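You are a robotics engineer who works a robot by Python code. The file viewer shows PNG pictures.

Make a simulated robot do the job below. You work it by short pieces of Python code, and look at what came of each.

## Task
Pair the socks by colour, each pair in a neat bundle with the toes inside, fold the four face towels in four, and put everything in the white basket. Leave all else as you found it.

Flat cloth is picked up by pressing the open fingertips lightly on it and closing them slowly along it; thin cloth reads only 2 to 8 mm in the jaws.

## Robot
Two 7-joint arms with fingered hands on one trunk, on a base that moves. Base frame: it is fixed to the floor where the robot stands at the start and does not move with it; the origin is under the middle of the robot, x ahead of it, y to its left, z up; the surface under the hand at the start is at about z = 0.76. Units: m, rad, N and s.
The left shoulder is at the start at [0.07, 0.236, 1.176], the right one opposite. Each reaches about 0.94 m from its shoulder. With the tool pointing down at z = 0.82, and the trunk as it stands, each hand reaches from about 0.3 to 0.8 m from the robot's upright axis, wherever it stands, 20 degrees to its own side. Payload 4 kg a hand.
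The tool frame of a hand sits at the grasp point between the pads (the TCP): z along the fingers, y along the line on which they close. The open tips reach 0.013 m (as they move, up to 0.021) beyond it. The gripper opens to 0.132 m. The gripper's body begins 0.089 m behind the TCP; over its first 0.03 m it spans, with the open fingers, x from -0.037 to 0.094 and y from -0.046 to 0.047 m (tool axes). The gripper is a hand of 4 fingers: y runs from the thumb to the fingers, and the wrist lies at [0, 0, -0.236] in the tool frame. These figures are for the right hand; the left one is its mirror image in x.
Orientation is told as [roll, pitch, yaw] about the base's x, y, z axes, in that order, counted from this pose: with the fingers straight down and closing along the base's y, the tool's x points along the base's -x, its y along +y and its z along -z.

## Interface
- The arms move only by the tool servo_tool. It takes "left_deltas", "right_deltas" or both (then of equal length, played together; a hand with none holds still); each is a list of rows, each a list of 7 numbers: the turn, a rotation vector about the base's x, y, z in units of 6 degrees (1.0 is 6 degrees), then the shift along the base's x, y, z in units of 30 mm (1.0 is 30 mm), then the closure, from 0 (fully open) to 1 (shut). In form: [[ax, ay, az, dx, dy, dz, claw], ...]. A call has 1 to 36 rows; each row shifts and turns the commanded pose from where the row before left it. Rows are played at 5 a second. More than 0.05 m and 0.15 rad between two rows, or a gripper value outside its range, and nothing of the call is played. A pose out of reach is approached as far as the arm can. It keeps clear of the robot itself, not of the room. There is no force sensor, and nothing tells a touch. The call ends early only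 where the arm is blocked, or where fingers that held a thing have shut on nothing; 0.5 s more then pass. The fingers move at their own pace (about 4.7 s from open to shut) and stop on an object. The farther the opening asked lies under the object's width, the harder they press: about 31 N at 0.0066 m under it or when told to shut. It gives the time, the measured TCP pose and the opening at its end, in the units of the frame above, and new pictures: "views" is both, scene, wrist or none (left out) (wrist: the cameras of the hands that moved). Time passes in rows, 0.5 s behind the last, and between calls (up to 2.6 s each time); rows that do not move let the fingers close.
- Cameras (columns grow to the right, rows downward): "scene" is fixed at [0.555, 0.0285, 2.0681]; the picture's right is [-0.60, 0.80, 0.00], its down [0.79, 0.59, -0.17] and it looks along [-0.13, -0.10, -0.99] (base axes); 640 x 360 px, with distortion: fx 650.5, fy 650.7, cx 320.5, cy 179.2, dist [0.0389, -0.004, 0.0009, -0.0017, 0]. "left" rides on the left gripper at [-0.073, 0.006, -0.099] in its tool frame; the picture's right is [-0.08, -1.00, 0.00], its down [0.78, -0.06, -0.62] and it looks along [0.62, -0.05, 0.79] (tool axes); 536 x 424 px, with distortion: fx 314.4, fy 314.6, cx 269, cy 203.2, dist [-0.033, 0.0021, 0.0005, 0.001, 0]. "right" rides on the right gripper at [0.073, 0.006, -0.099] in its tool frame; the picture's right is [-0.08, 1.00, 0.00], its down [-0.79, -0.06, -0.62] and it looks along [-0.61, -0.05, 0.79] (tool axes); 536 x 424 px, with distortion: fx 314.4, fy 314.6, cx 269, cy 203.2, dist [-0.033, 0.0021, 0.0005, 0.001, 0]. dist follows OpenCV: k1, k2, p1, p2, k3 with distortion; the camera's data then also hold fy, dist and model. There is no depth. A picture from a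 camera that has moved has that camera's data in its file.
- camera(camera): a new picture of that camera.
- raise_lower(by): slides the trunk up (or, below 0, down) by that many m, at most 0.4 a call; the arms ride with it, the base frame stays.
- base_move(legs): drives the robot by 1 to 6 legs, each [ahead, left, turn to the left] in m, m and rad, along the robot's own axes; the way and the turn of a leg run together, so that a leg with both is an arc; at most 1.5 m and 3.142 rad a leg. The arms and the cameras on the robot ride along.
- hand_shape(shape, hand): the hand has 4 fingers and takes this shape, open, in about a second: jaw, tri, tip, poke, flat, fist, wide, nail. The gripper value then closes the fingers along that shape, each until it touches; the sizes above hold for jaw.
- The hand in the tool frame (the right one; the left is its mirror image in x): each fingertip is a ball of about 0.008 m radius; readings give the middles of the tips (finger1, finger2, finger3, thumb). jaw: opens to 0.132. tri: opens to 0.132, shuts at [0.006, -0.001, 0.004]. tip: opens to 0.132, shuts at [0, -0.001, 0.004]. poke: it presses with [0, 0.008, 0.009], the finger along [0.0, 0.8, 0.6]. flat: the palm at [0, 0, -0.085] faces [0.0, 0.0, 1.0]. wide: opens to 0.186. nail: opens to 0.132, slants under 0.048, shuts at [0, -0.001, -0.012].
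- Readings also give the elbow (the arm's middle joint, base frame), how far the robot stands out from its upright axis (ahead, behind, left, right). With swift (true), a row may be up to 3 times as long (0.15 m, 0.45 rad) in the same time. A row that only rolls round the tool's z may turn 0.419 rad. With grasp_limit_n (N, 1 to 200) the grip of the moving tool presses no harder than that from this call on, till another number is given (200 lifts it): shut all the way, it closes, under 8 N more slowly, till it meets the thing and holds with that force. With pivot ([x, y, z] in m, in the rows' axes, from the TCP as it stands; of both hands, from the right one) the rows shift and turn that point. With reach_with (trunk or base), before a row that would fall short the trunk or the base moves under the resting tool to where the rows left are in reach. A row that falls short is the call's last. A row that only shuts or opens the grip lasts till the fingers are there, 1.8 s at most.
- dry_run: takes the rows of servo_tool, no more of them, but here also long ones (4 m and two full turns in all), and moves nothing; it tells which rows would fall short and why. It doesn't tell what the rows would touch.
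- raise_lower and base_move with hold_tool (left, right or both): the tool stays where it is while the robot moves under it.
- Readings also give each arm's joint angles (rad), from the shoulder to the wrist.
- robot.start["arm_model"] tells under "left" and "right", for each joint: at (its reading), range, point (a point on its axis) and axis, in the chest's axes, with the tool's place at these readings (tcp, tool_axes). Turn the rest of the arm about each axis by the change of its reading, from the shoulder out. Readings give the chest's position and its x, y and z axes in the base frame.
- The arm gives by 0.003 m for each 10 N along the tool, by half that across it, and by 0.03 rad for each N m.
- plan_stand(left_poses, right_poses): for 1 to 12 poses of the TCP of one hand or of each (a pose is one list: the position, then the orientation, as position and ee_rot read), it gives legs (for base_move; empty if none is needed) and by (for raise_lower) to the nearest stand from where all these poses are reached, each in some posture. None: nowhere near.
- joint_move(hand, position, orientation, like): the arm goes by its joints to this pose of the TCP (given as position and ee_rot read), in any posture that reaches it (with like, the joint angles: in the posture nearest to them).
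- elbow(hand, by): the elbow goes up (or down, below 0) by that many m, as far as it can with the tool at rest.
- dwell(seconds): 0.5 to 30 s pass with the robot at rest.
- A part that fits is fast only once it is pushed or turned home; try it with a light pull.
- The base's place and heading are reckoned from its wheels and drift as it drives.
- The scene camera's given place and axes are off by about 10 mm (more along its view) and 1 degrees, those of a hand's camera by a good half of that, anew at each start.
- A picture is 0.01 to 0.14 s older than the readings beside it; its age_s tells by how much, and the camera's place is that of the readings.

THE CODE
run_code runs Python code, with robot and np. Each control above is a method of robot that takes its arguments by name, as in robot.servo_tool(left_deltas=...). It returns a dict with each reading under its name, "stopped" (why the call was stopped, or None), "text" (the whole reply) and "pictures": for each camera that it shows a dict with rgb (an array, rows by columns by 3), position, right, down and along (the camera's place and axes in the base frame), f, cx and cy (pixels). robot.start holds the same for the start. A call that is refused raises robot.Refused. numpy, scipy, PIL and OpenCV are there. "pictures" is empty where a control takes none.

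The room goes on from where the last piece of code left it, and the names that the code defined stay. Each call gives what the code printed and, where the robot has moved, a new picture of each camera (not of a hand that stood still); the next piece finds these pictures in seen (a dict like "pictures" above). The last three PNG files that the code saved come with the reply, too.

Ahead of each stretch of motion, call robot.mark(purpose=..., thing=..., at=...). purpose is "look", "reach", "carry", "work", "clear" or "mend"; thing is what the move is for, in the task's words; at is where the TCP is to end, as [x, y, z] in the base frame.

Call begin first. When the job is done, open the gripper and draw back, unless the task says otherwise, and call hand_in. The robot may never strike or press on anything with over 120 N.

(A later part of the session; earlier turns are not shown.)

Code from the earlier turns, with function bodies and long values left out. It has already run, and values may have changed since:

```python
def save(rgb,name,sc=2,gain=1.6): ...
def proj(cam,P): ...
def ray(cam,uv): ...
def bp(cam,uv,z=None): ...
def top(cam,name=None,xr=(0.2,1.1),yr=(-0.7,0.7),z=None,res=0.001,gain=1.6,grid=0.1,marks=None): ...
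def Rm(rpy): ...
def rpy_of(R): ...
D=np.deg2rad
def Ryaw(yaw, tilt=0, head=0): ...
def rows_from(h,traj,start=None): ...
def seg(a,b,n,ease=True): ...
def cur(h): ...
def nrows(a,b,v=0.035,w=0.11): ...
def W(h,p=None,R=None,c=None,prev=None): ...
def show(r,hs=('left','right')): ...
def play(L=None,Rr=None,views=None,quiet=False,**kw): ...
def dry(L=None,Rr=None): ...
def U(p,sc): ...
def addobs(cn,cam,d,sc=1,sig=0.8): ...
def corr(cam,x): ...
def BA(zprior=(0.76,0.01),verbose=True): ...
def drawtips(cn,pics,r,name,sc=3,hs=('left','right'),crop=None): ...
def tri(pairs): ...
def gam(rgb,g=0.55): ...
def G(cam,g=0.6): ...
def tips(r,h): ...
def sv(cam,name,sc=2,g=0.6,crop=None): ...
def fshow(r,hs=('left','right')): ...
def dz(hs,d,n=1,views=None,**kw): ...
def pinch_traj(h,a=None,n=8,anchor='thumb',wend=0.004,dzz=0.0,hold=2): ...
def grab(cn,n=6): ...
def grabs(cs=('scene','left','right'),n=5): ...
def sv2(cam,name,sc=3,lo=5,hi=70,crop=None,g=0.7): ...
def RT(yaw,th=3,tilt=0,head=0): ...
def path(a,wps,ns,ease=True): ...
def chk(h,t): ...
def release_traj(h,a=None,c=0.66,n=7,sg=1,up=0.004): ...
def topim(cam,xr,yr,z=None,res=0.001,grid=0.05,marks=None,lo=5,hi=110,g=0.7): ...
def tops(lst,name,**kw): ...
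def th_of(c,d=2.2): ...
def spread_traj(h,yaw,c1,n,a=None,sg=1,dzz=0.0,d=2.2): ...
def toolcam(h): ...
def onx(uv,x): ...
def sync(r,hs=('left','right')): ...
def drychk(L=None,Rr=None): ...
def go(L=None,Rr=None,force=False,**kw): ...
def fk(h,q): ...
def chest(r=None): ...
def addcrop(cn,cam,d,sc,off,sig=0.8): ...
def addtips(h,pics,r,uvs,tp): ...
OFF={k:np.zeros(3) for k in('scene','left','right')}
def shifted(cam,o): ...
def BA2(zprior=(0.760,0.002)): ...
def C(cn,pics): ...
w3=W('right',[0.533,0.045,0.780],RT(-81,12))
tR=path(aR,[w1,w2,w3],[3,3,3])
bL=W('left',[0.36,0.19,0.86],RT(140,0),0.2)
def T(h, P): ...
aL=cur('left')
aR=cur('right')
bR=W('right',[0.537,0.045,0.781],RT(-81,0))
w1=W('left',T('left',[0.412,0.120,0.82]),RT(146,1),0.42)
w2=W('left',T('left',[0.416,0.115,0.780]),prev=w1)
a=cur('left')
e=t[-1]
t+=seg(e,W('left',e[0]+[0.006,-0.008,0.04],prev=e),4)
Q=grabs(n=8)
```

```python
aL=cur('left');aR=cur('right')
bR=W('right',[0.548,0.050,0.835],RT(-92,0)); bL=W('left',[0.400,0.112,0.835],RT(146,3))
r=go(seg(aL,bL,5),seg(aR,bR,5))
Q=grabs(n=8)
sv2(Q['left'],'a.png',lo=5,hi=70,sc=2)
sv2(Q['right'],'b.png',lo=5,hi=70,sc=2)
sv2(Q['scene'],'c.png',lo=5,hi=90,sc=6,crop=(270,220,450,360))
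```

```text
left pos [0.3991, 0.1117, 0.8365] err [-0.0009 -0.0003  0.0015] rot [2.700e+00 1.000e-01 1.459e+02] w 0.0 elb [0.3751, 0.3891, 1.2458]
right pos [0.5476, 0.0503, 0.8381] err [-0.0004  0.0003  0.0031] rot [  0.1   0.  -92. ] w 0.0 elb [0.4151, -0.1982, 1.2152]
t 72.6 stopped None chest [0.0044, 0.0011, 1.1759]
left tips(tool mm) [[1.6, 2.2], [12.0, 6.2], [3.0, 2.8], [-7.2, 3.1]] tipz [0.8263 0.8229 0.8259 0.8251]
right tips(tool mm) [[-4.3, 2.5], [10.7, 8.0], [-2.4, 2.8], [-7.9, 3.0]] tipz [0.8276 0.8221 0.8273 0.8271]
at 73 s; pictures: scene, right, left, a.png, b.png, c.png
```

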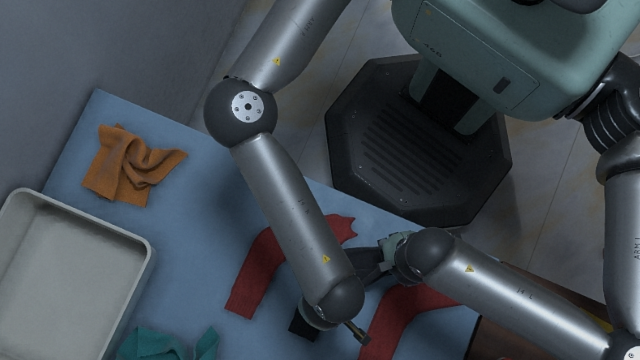

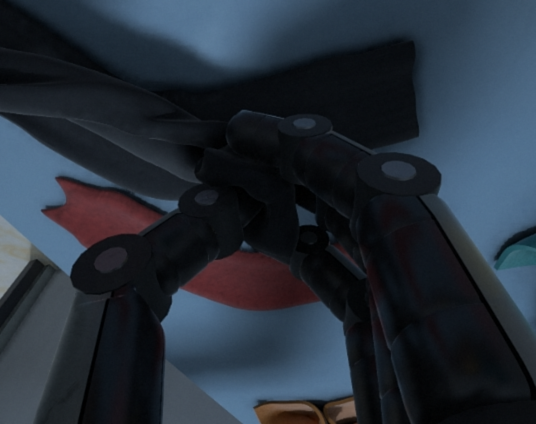

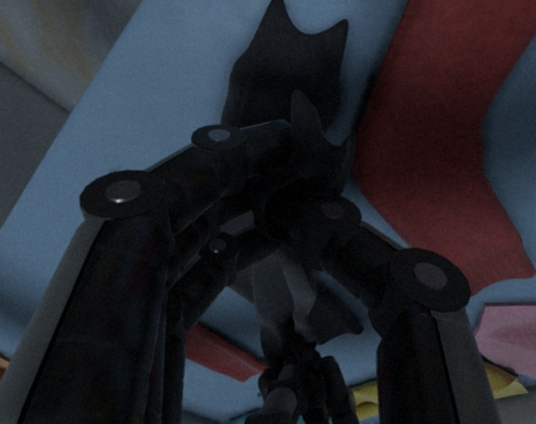

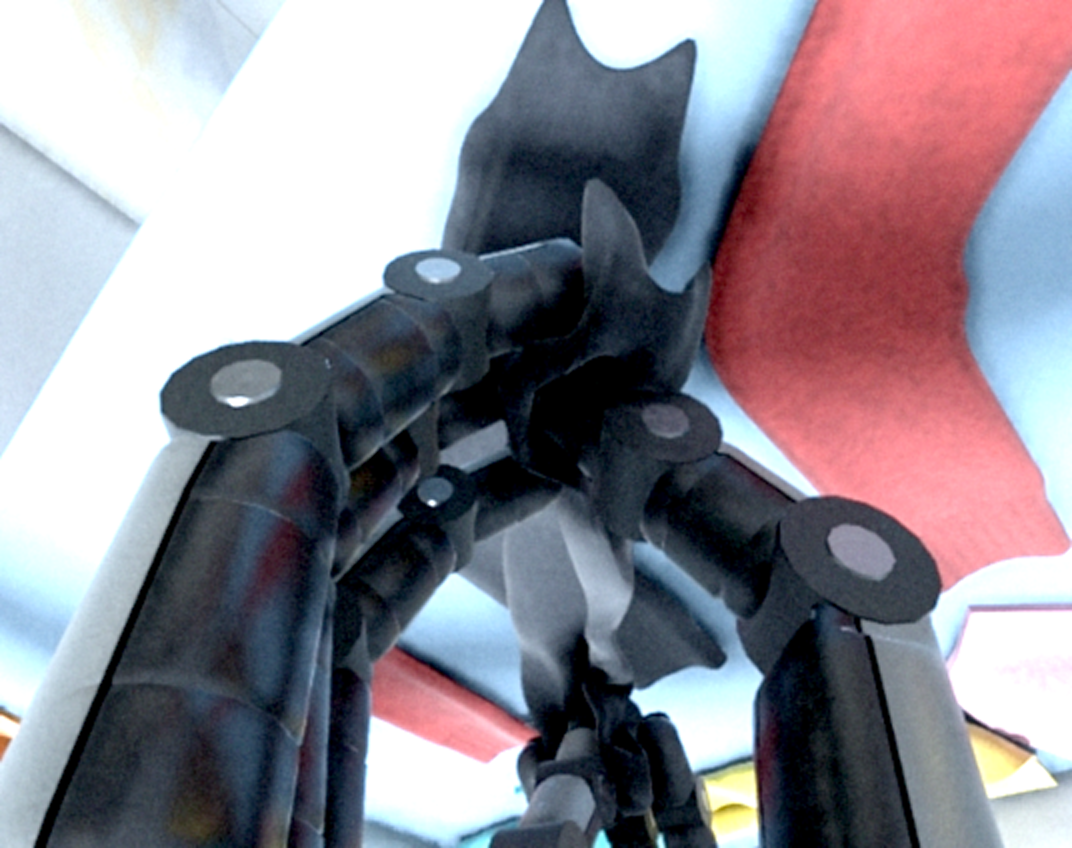

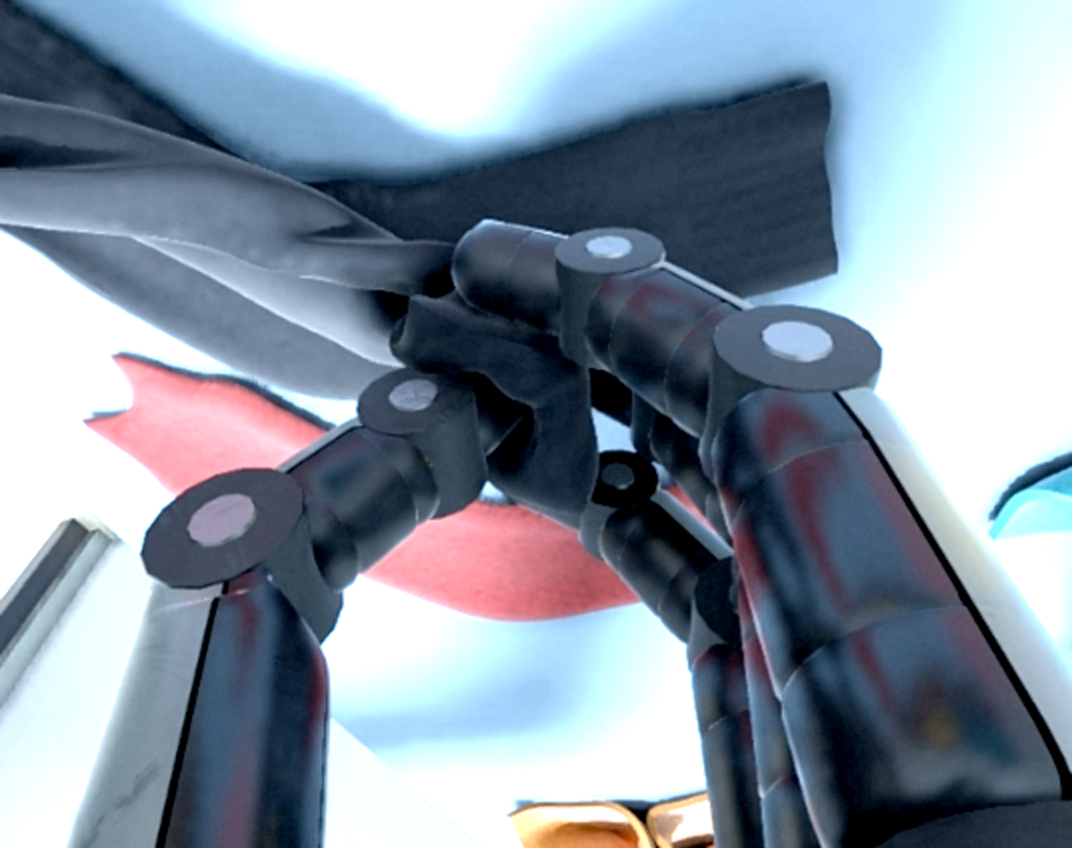

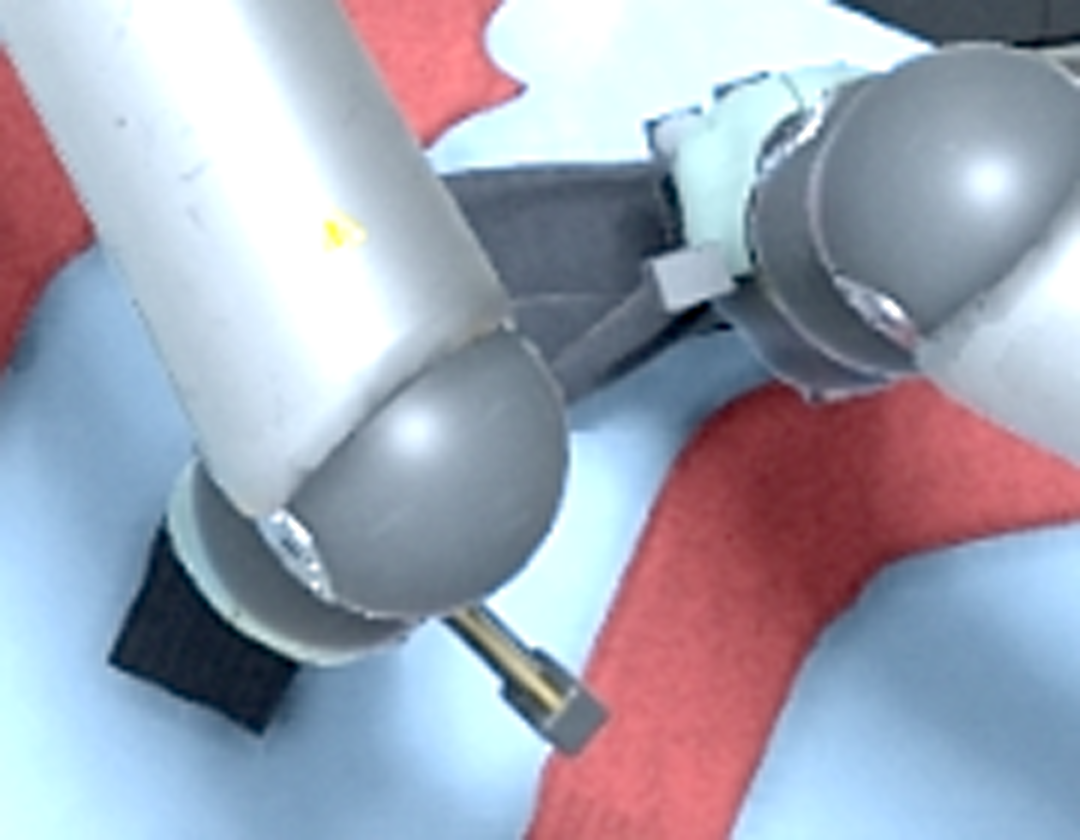

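```python
aL=cur('left');aR=cur('right')
eL=T('left',[0.396,0.117,0.781]); eR=T('right',[0.533,0.044,0.779])
sd=np.array([-0.45,-0.89,0])
tL=path(aL,[W('left',eL+sd*0.035+[0.005,0,0.035],RT(138,3)),W('left',eL+sd*0.028+[0.005,0,0.015],RT(138,3)),W('left',eL,RT(138,3))],[3,2,4])
tR=path(aR,[W('right',eR+sd*0.035+[0.018,0,0.035],RT(-85,8)),W('right',eR+sd*0.028+[0.018,0,0.015],RT(-81,8)),W('right',eR,RT(-81,6))],[3,2,4])
r=go(tL,tR)
Q=grabs(n=8)
sv2(Q['left'],'a.png',lo=5,hi=70,sc=2)
sv2(Q['right'],'b.png',lo=5,hi=70,sc=2)
sv2(Q['scene'],'c.png',lo=5,hi=90,sc=6,crop=(270,220,450,360))
```

```text
left pos [0.3936, 0.1139, 0.7823] err [-0.0004 -0.0002  0.0015] rot [3.00e+00 1.00e-01 1.38e+02] w 0.0 elb [0.384, 0.382, 1.2138]
right pos [0.5354, 0.046, 0.7816] err [-0.0003 -0.0005  0.0022] rot [  6.2   0.  -81.1] w 0.0 elb [0.4181, -0.2152, 1.189]
t 75.1 stopped None chest [0.0046, 0.0009, 1.1753]
left tips(tool mm) [[1.6, 2.2], [12.0, 6.2], [3.0, 2.8], [-7.2, 3.1]] tipz [0.7721 0.7687 0.7717 0.7708]
right tips(tool mm) [[-4.3, 2.5], [10.7, 8.0], [-2.4, 2.8], [-7.9, 3.0]] tipz [0.7707 0.7668 0.7706 0.7698]
at 75 s; pictures: scene, right, left, a.png, b.png, c.png
```

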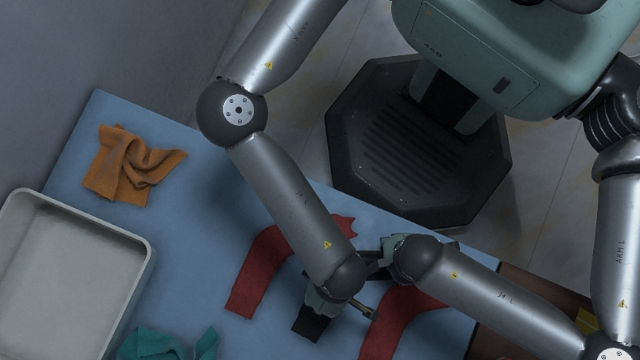

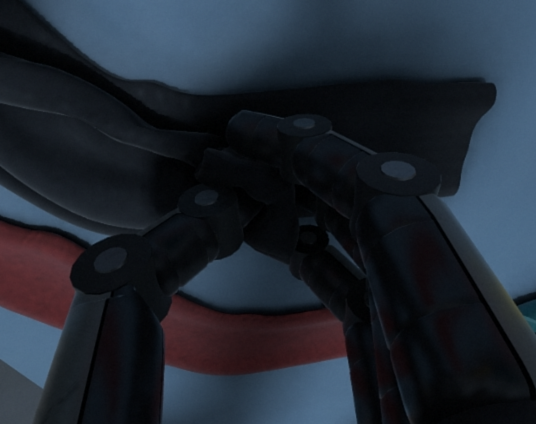

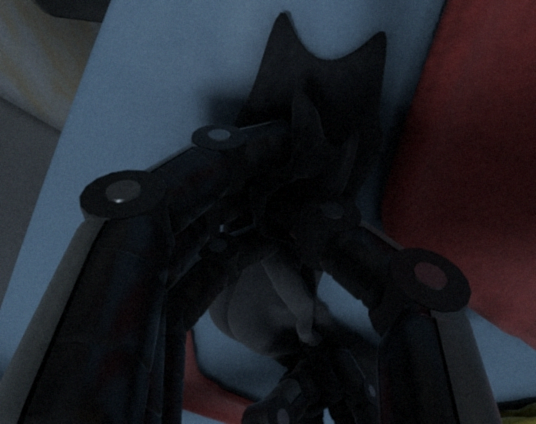

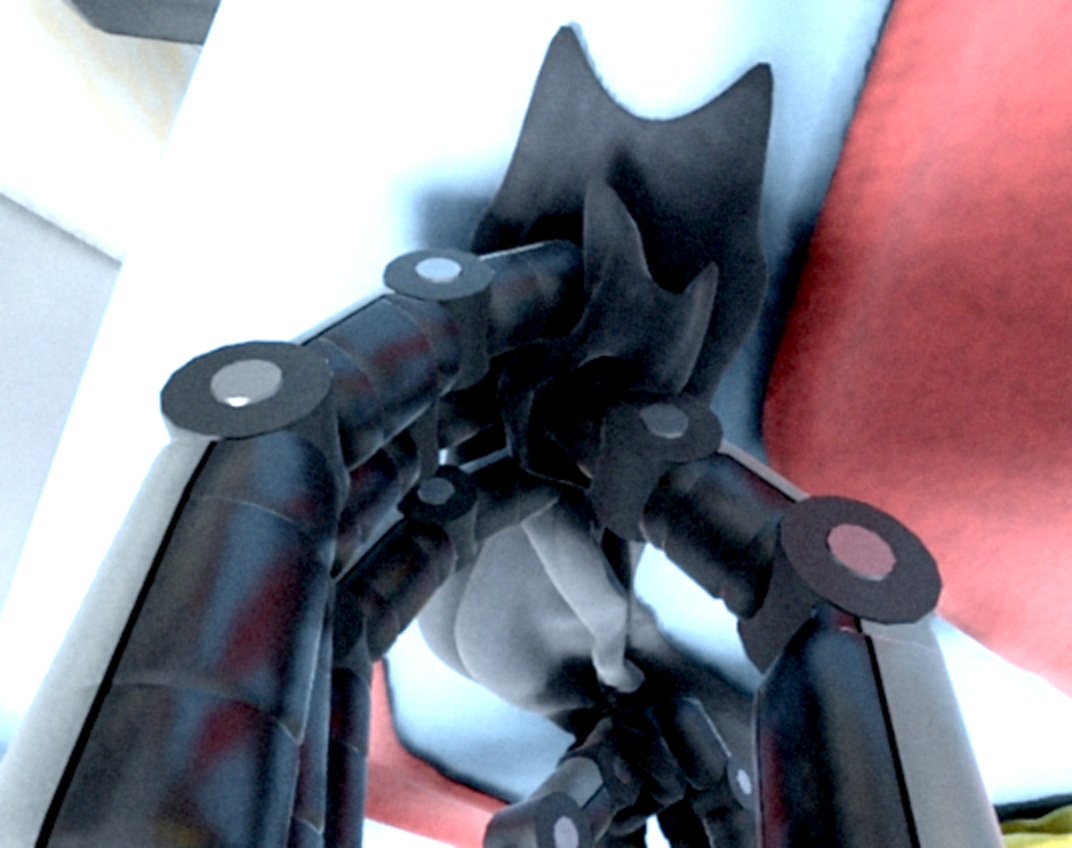

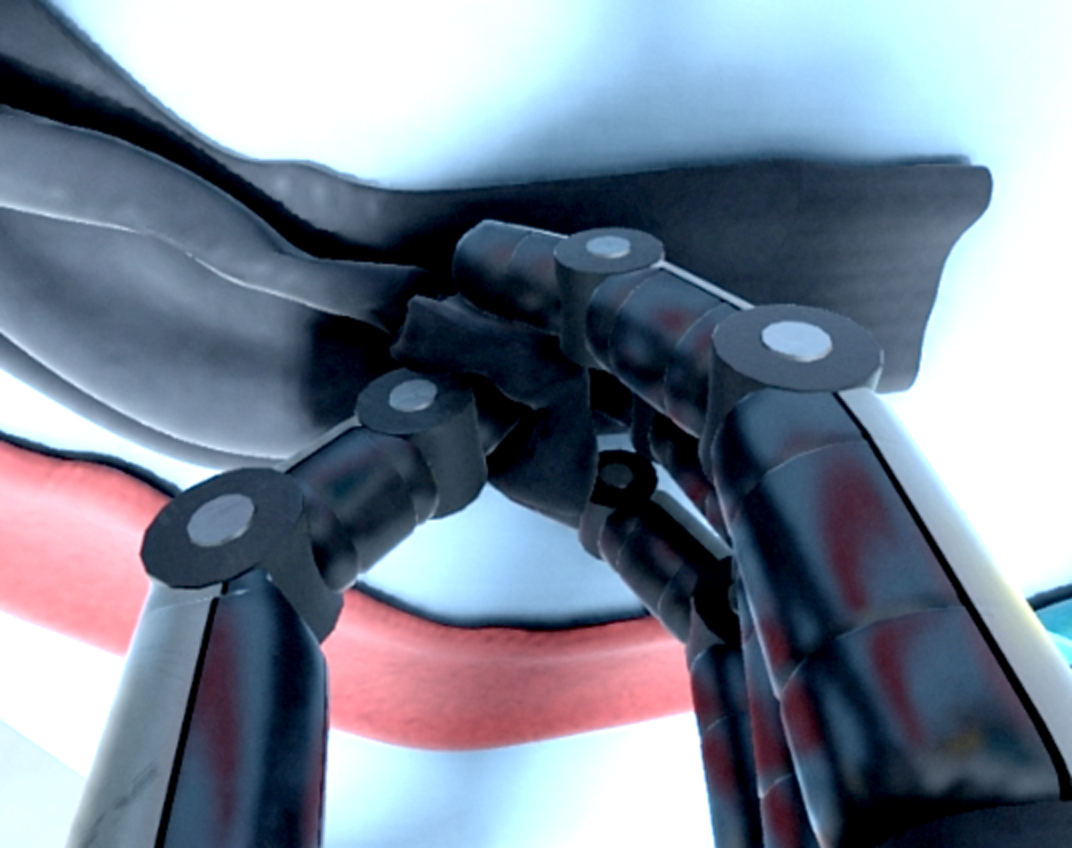

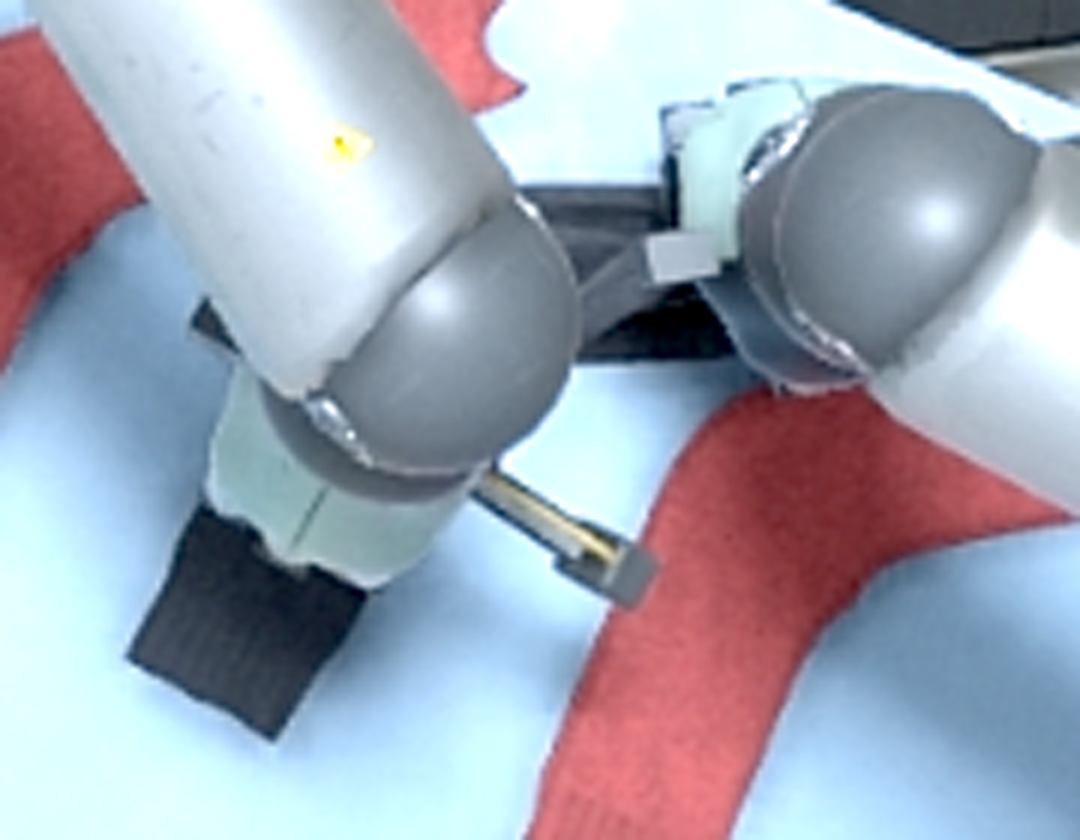

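```python
aL=cur('left');aR=cur('right')
bR=W('right',aR[0]+[0,0,-0.0055],RT(-81,5)); bL=W('left',aL[0]+[-0.005,0.005,-0.003])
tR=[bR]+spread_traj('right',-81,0.42,13,a=bR,dzz=0.0005)
tL=[bL]+spread_traj('left',138,0.55,10,a=bL,sg=0)
tL+=[tL[-1]]*3
tL+=seg(tL[-1],W('left',[0.37,0.145,0.845],c=0.4,prev=tL[-1]),4); tR+=seg(tR[-1],W('right',[0.585,0.05,0.85],prev=tR[-1]),4)
robot.mark(purpose='clear',thing='black sock',at=[0.585,0.05,0.85])
r=go(tL,tR)
Q=grabs(n=8)
sv2(Q['left'],'a.png',lo=5,hi=70,sc=3,crop=(60,0,460,424))
sv2(Q['right'],'b.png',lo=5,hi=70,sc=3,crop=(0,0,430,260))
tops((('scene',Q),('right',Q),('left',Q)),'c.png',xr=(0.28,0.68),yr=(-0.04,0.26),res=0.0006,z=0.767)
```

```text
left pos [0.3692, 0.1452, 0.8458] err [-0.0008  0.0002  0.0008] rot [  1.5   0.2 137.9] w 0.0775 elb [0.3569, 0.417, 1.2568]
right pos [0.5845, 0.0504, 0.8517] err [-0.0005  0.0004  0.0017] rot [  1.7  -0.1 -81.2] w 0.0768 elb [0.4112, -0.182, 1.225]
t 79.2 stopped None chest [0.0044, 0.0011, 1.1755]
left tips(tool mm) [[47.8, 4.6], [47.4, 5.2], [47.1, 4.8], [-49.2, 3.8]] tipz [0.8344 0.8338 0.8343 0.8327]
right tips(tool mm) [[46.2, 4.8], [45.4, 4.4], [45.8, 5.4], [-48.0, 3.0]] tipz [0.8402 0.8407 0.8397 0.8393]
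at 79 s; pictures: scene, right, left, a.png, b.png, c.png
```

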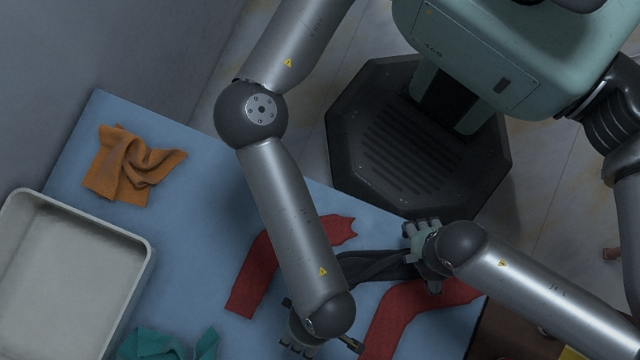

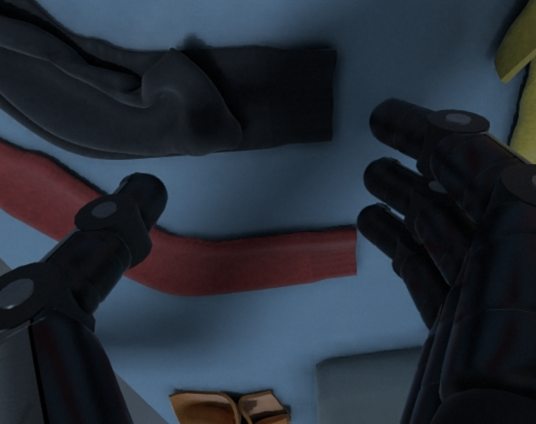

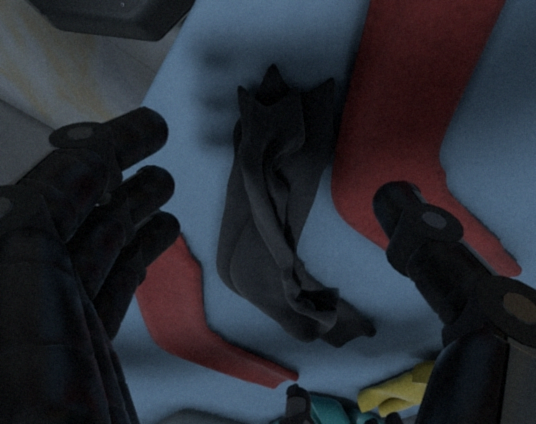

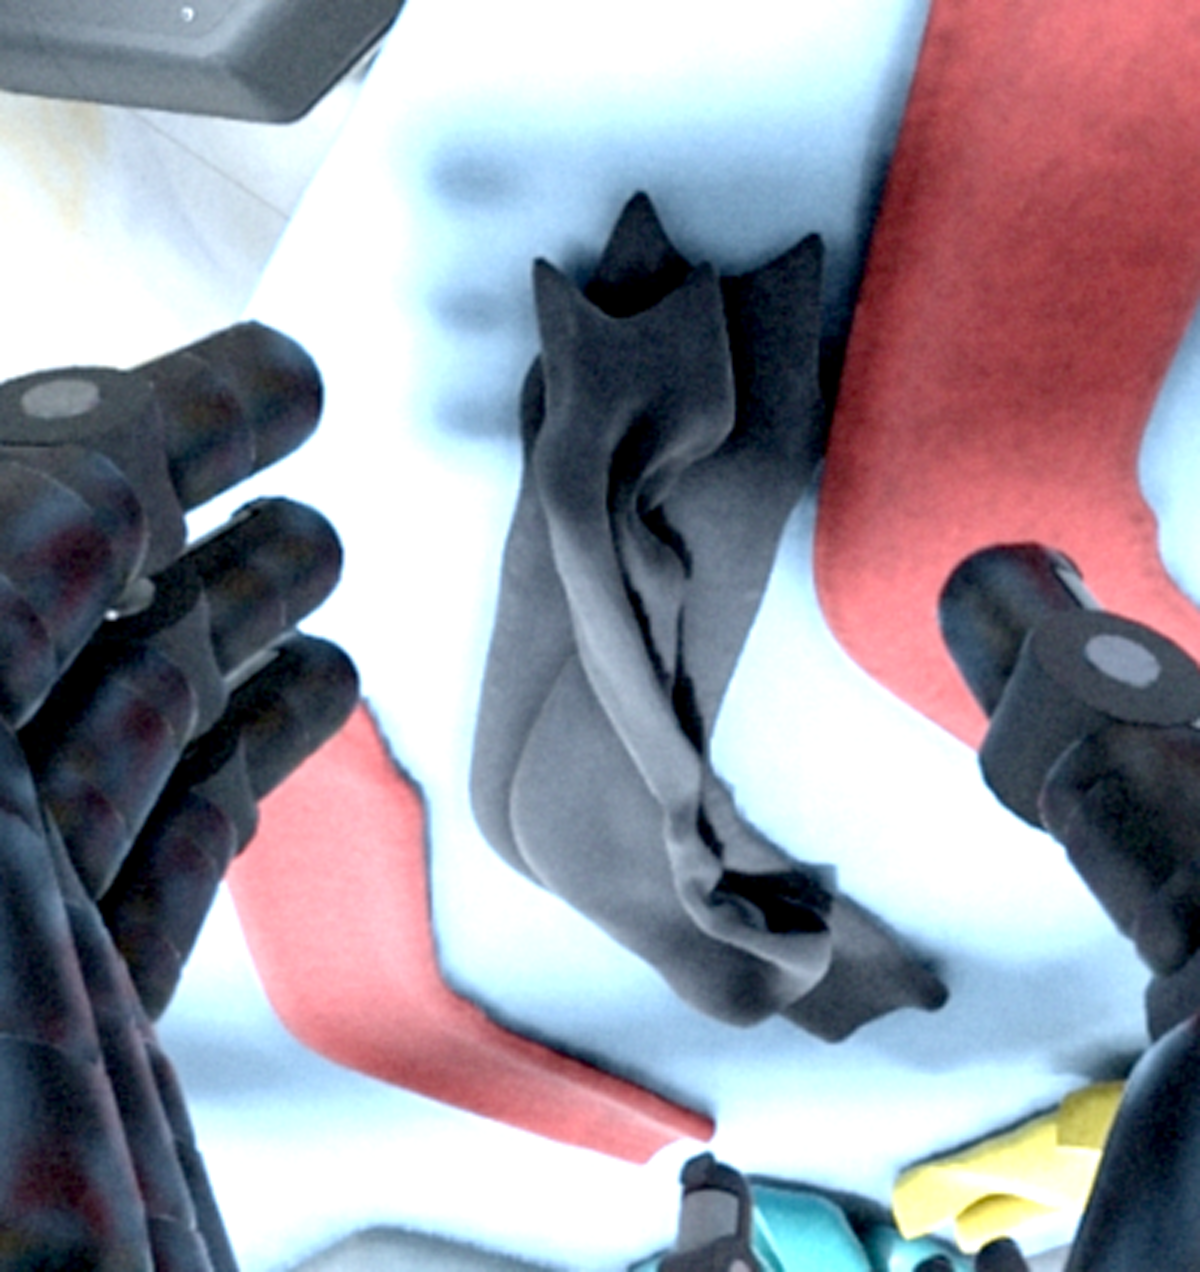

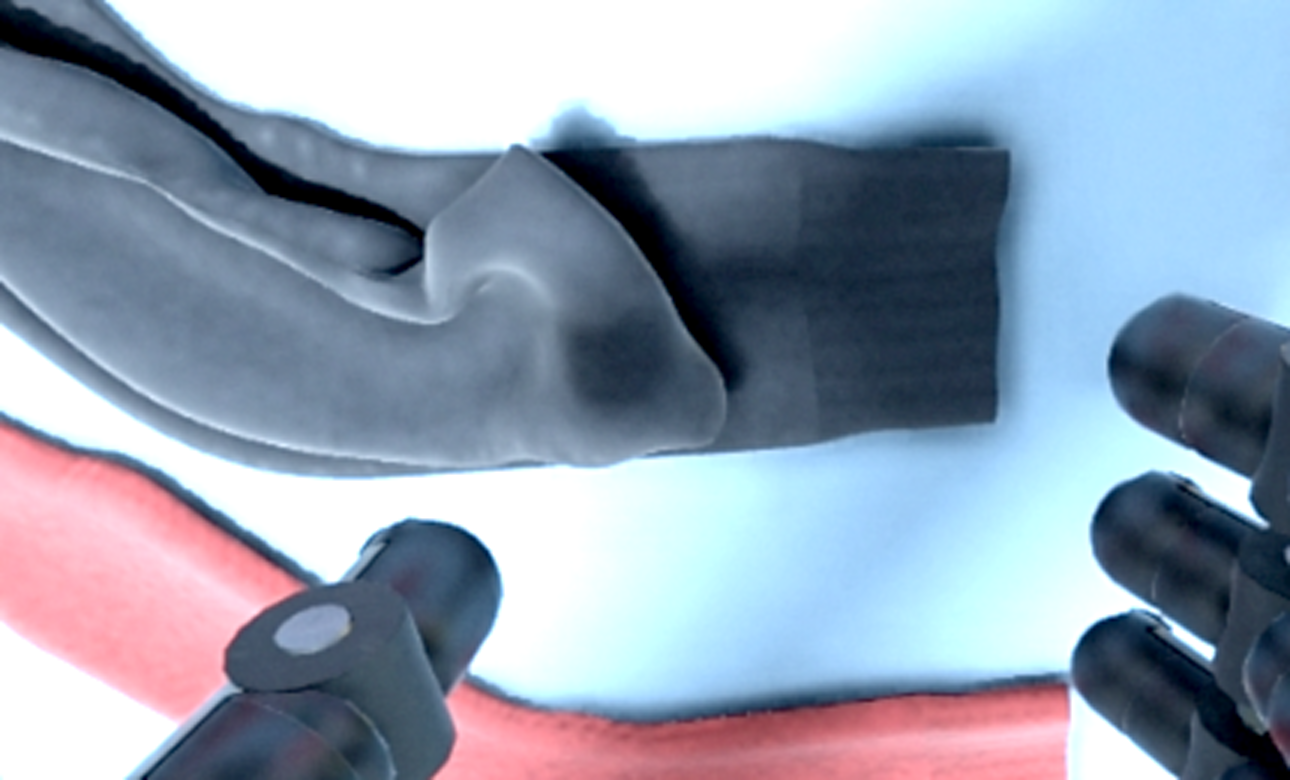

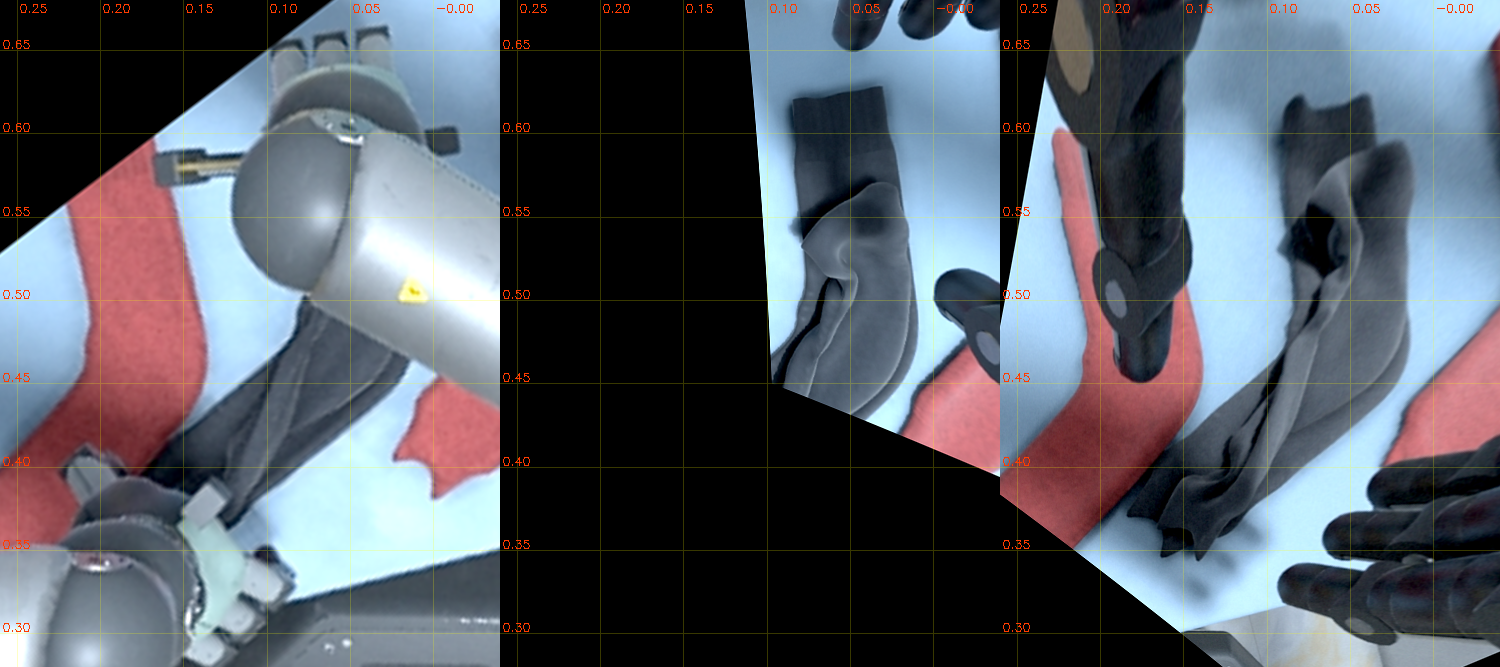

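```python
aL=cur('left')
hd=134; dv=np.array([np.cos(D(hd)),np.sin(D(hd)),0])
f0=np.array([0.357,0.158,0]); cen=f0-dv*0.033
w1=W('left',T('left',cen+[0,0,0.815]),RT(44,-2),0.62); w2=W('left',T('left',cen+[0,0,0.775]),prev=w1)
robot.mark(purpose='reach',thing='toes of the black socks',at=w2[0].tolist())
r=go(seg(aL,w1,14)+seg(w1,w2,4))
Q=grabs(('left',),n=8)
sv2(Q['left'],'a.png',lo=5,hi=60,sc=3,crop=(60,50,500,300))
```

```text
left pos [0.3772, 0.1319, 0.7762] err [-0.0008  0.0006  0.0014] rot [-2.1  0.5 43.7] w 0.0507 elb [0.3799, 0.388, 1.2261]
t 83.2 stopped None chest [0.0047, 0.001, 1.1757]
left tips(tool mm) [[33.1, 5.3], [33.3, 4.6], [32.8, 4.7], [-34.9, 2.4]] tipz [0.7615 0.7624 0.7625 0.7671]
at 83 s; pictures: scene, left, a.png
```

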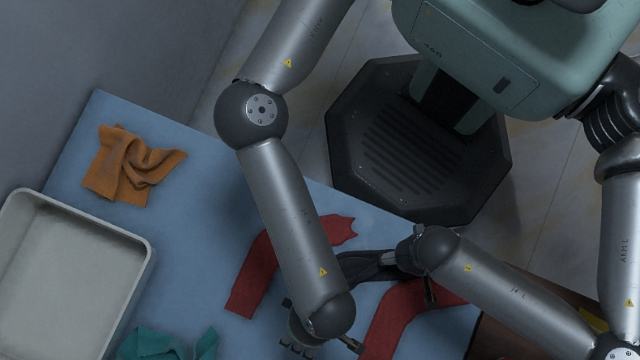

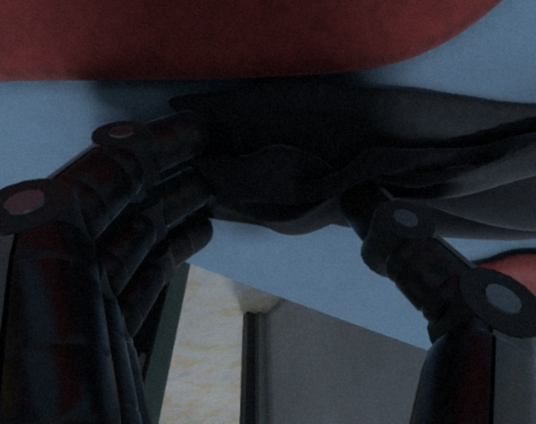

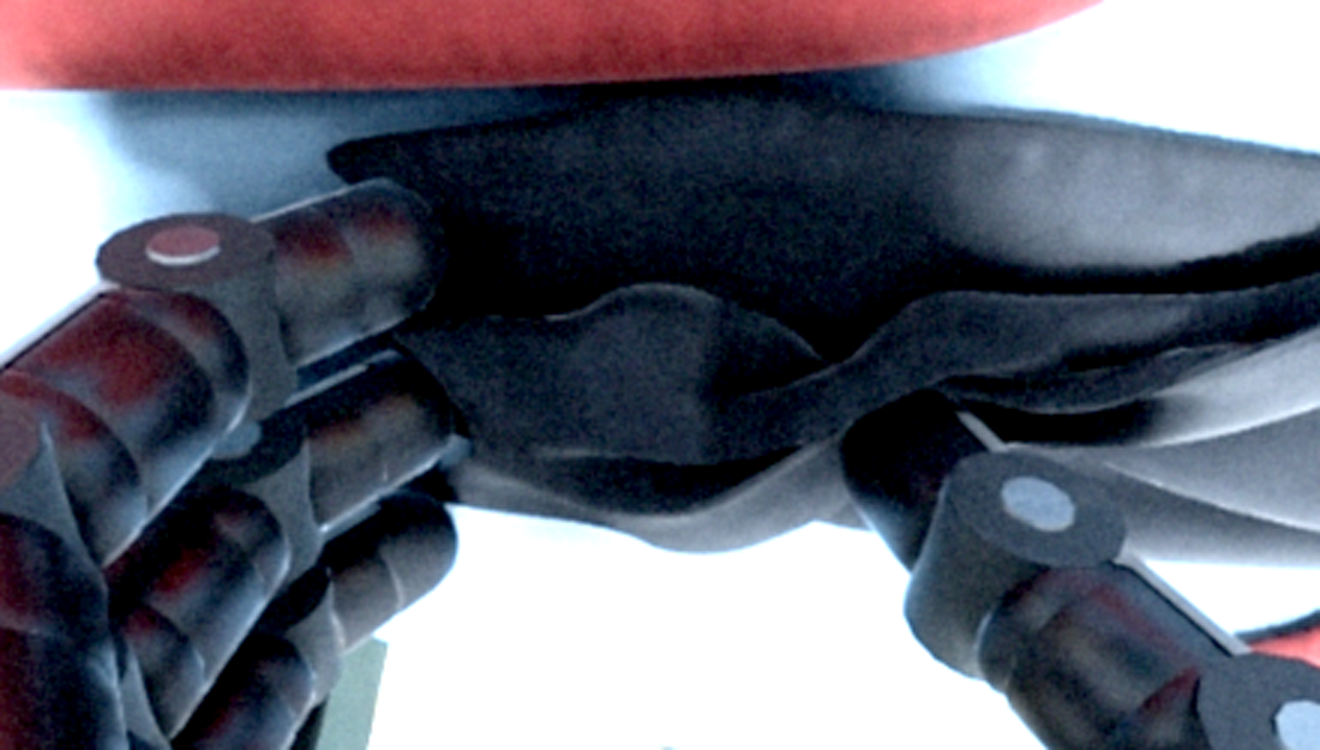

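```python
def close_traj(h,yaw,c1=1.0,n=None,a=None,sg=1,th0=None,th1=3.0,dzz=0.0,hold=2):
    """sg=1: thumb stays, sg=-1: fingers stay, 0: both move"""
    a=a or cur(h); y=a[1][:,1].copy(); th_now=np.rad2deg(np.arcsin(y[2])); y[2]=0; y/=np.linalg.norm(y)
    if th0 is None: th0=th_now
    n=n or int(np.ceil((c1-a[2])/0.04)); out=[]
    for i in range(1,n+1):
        f=i/n; c=a[2]+(c1-a[2])*f
        out.append((a[0]+sg*y*0.132*(a[2]-min(c,0.96))/2+np.array([0,0,dzz*f]),RT(yaw,th0+(th1-th0)*f),c))
    return out+[out[-1]]*hold
a=cur('left'); b=W('left',a[0]+[0,0,-0.004],RT(44,-0.5))
robot.mark(purpose='work',thing='toes of the black socks',at=[0.47,0.06,0.79])
r=go(L=[b]+close_traj('left',44,a=b,th1=2,dzz=-0.001),grasp_limit_n=12)
Q=grabs(('left',),n=8)
sv2(Q['left'],'a.png',lo=5,hi=60,sc=3,crop=(60,50,500,300))
```

```text
left pos [0.392, 0.1152, 0.7732] err [-0.0016  0.      0.0034] rot [ 1.9  0.3 43.9] w 0.0112 elb [0.394, 0.3549, 1.225]
t 86.4 stopped None chest [0.0041, 0.0008, 1.1757]
left tips(tool mm) [[9.3, 2.7], [14.6, 4.3], [8.1, 4.9], [-7.3, 0.0]] tipz [0.7627 0.7614 0.7607 0.765 ]
at 86 s; pictures: scene, left, a.png
```

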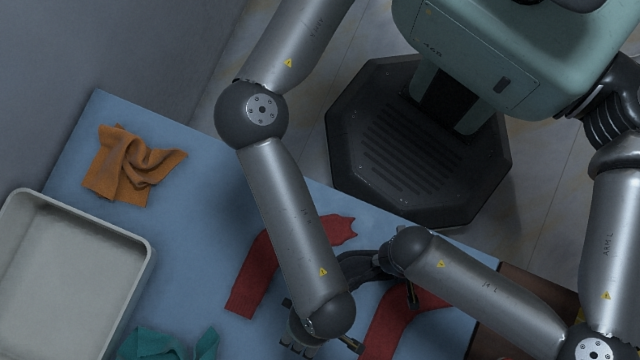

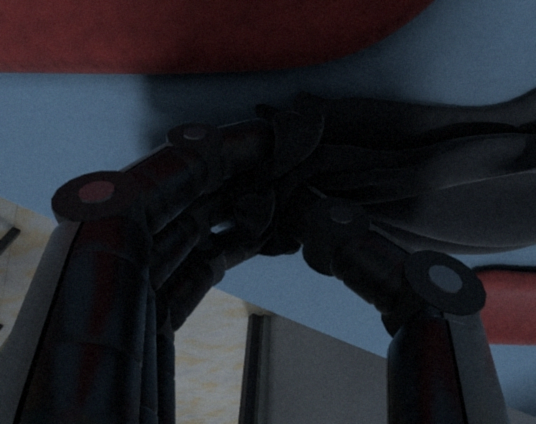

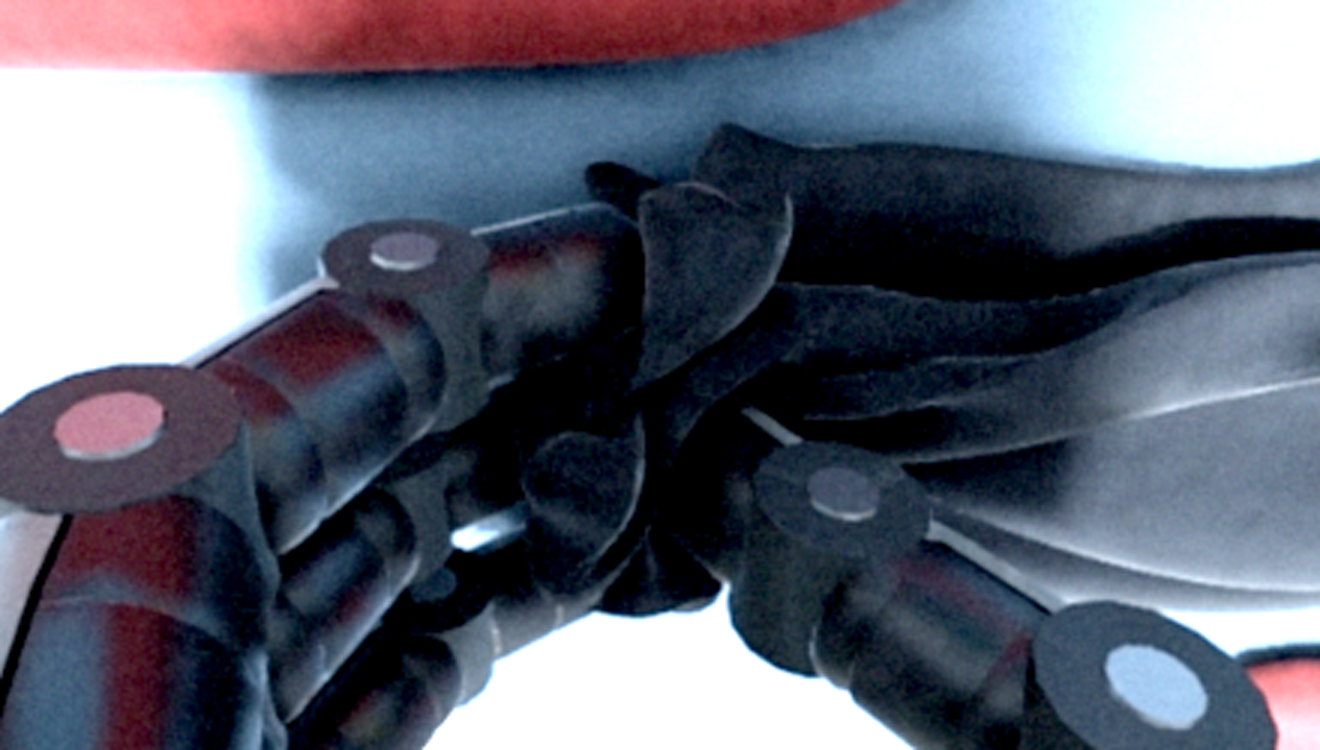

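```python
aL=cur('left');aR=cur('right')
tL=path(aL,[W('left',aL[0]+[0.008,-0.008,0.03]),W('left',aL[0]+[0.035,-0.032,0.058])],[3,3])
tR=seg(aR,W('right',[0.625,0.05,0.86],c=0.45),4)
r=go(tL,tR)
Q=grabs(n=8)
sv2(Q['left'],'a.png',lo=5,hi=60,sc=3,crop=(60,20,500,300))
sv2(Q['right'],'b.png',lo=5,hi=70,sc=3,crop=(0,0,430,260))
sv2(Q['scene'],'c.png',lo=5,hi=90,sc=6,crop=(270,220,450,360))
```

```text
left pos [0.4272, 0.083, 0.829] err [-0.0014 -0.0002  0.0012] rot [ 1.9  0.4 43.9] w 0.0044 elb [0.3939, 0.332, 1.2619]
right pos [0.624, 0.0501, 0.8615] err [-0.001   0.0001  0.0015] rot [  1.5  -0.1 -81.1] w 0.0724 elb [0.4051, -0.149, 1.221]
t 88.7 stopped None chest [0.005, 0.0008, 1.1749]
left tips(tool mm) [[5.5, 3.4], [14.1, 5.7], [6.0, 2.9], [-7.0, 1.6]] tipz [0.8176 0.8158 0.8185 0.8192]
right tips(tool mm) [[45.4, 4.0], [44.8, 5.2], [44.8, 5.0], [-45.8, 3.1]] tipz [0.8506 0.8495 0.8497 0.8492]
at 89 s; pictures: scene, right, left, a.png, b.png, c.png
```

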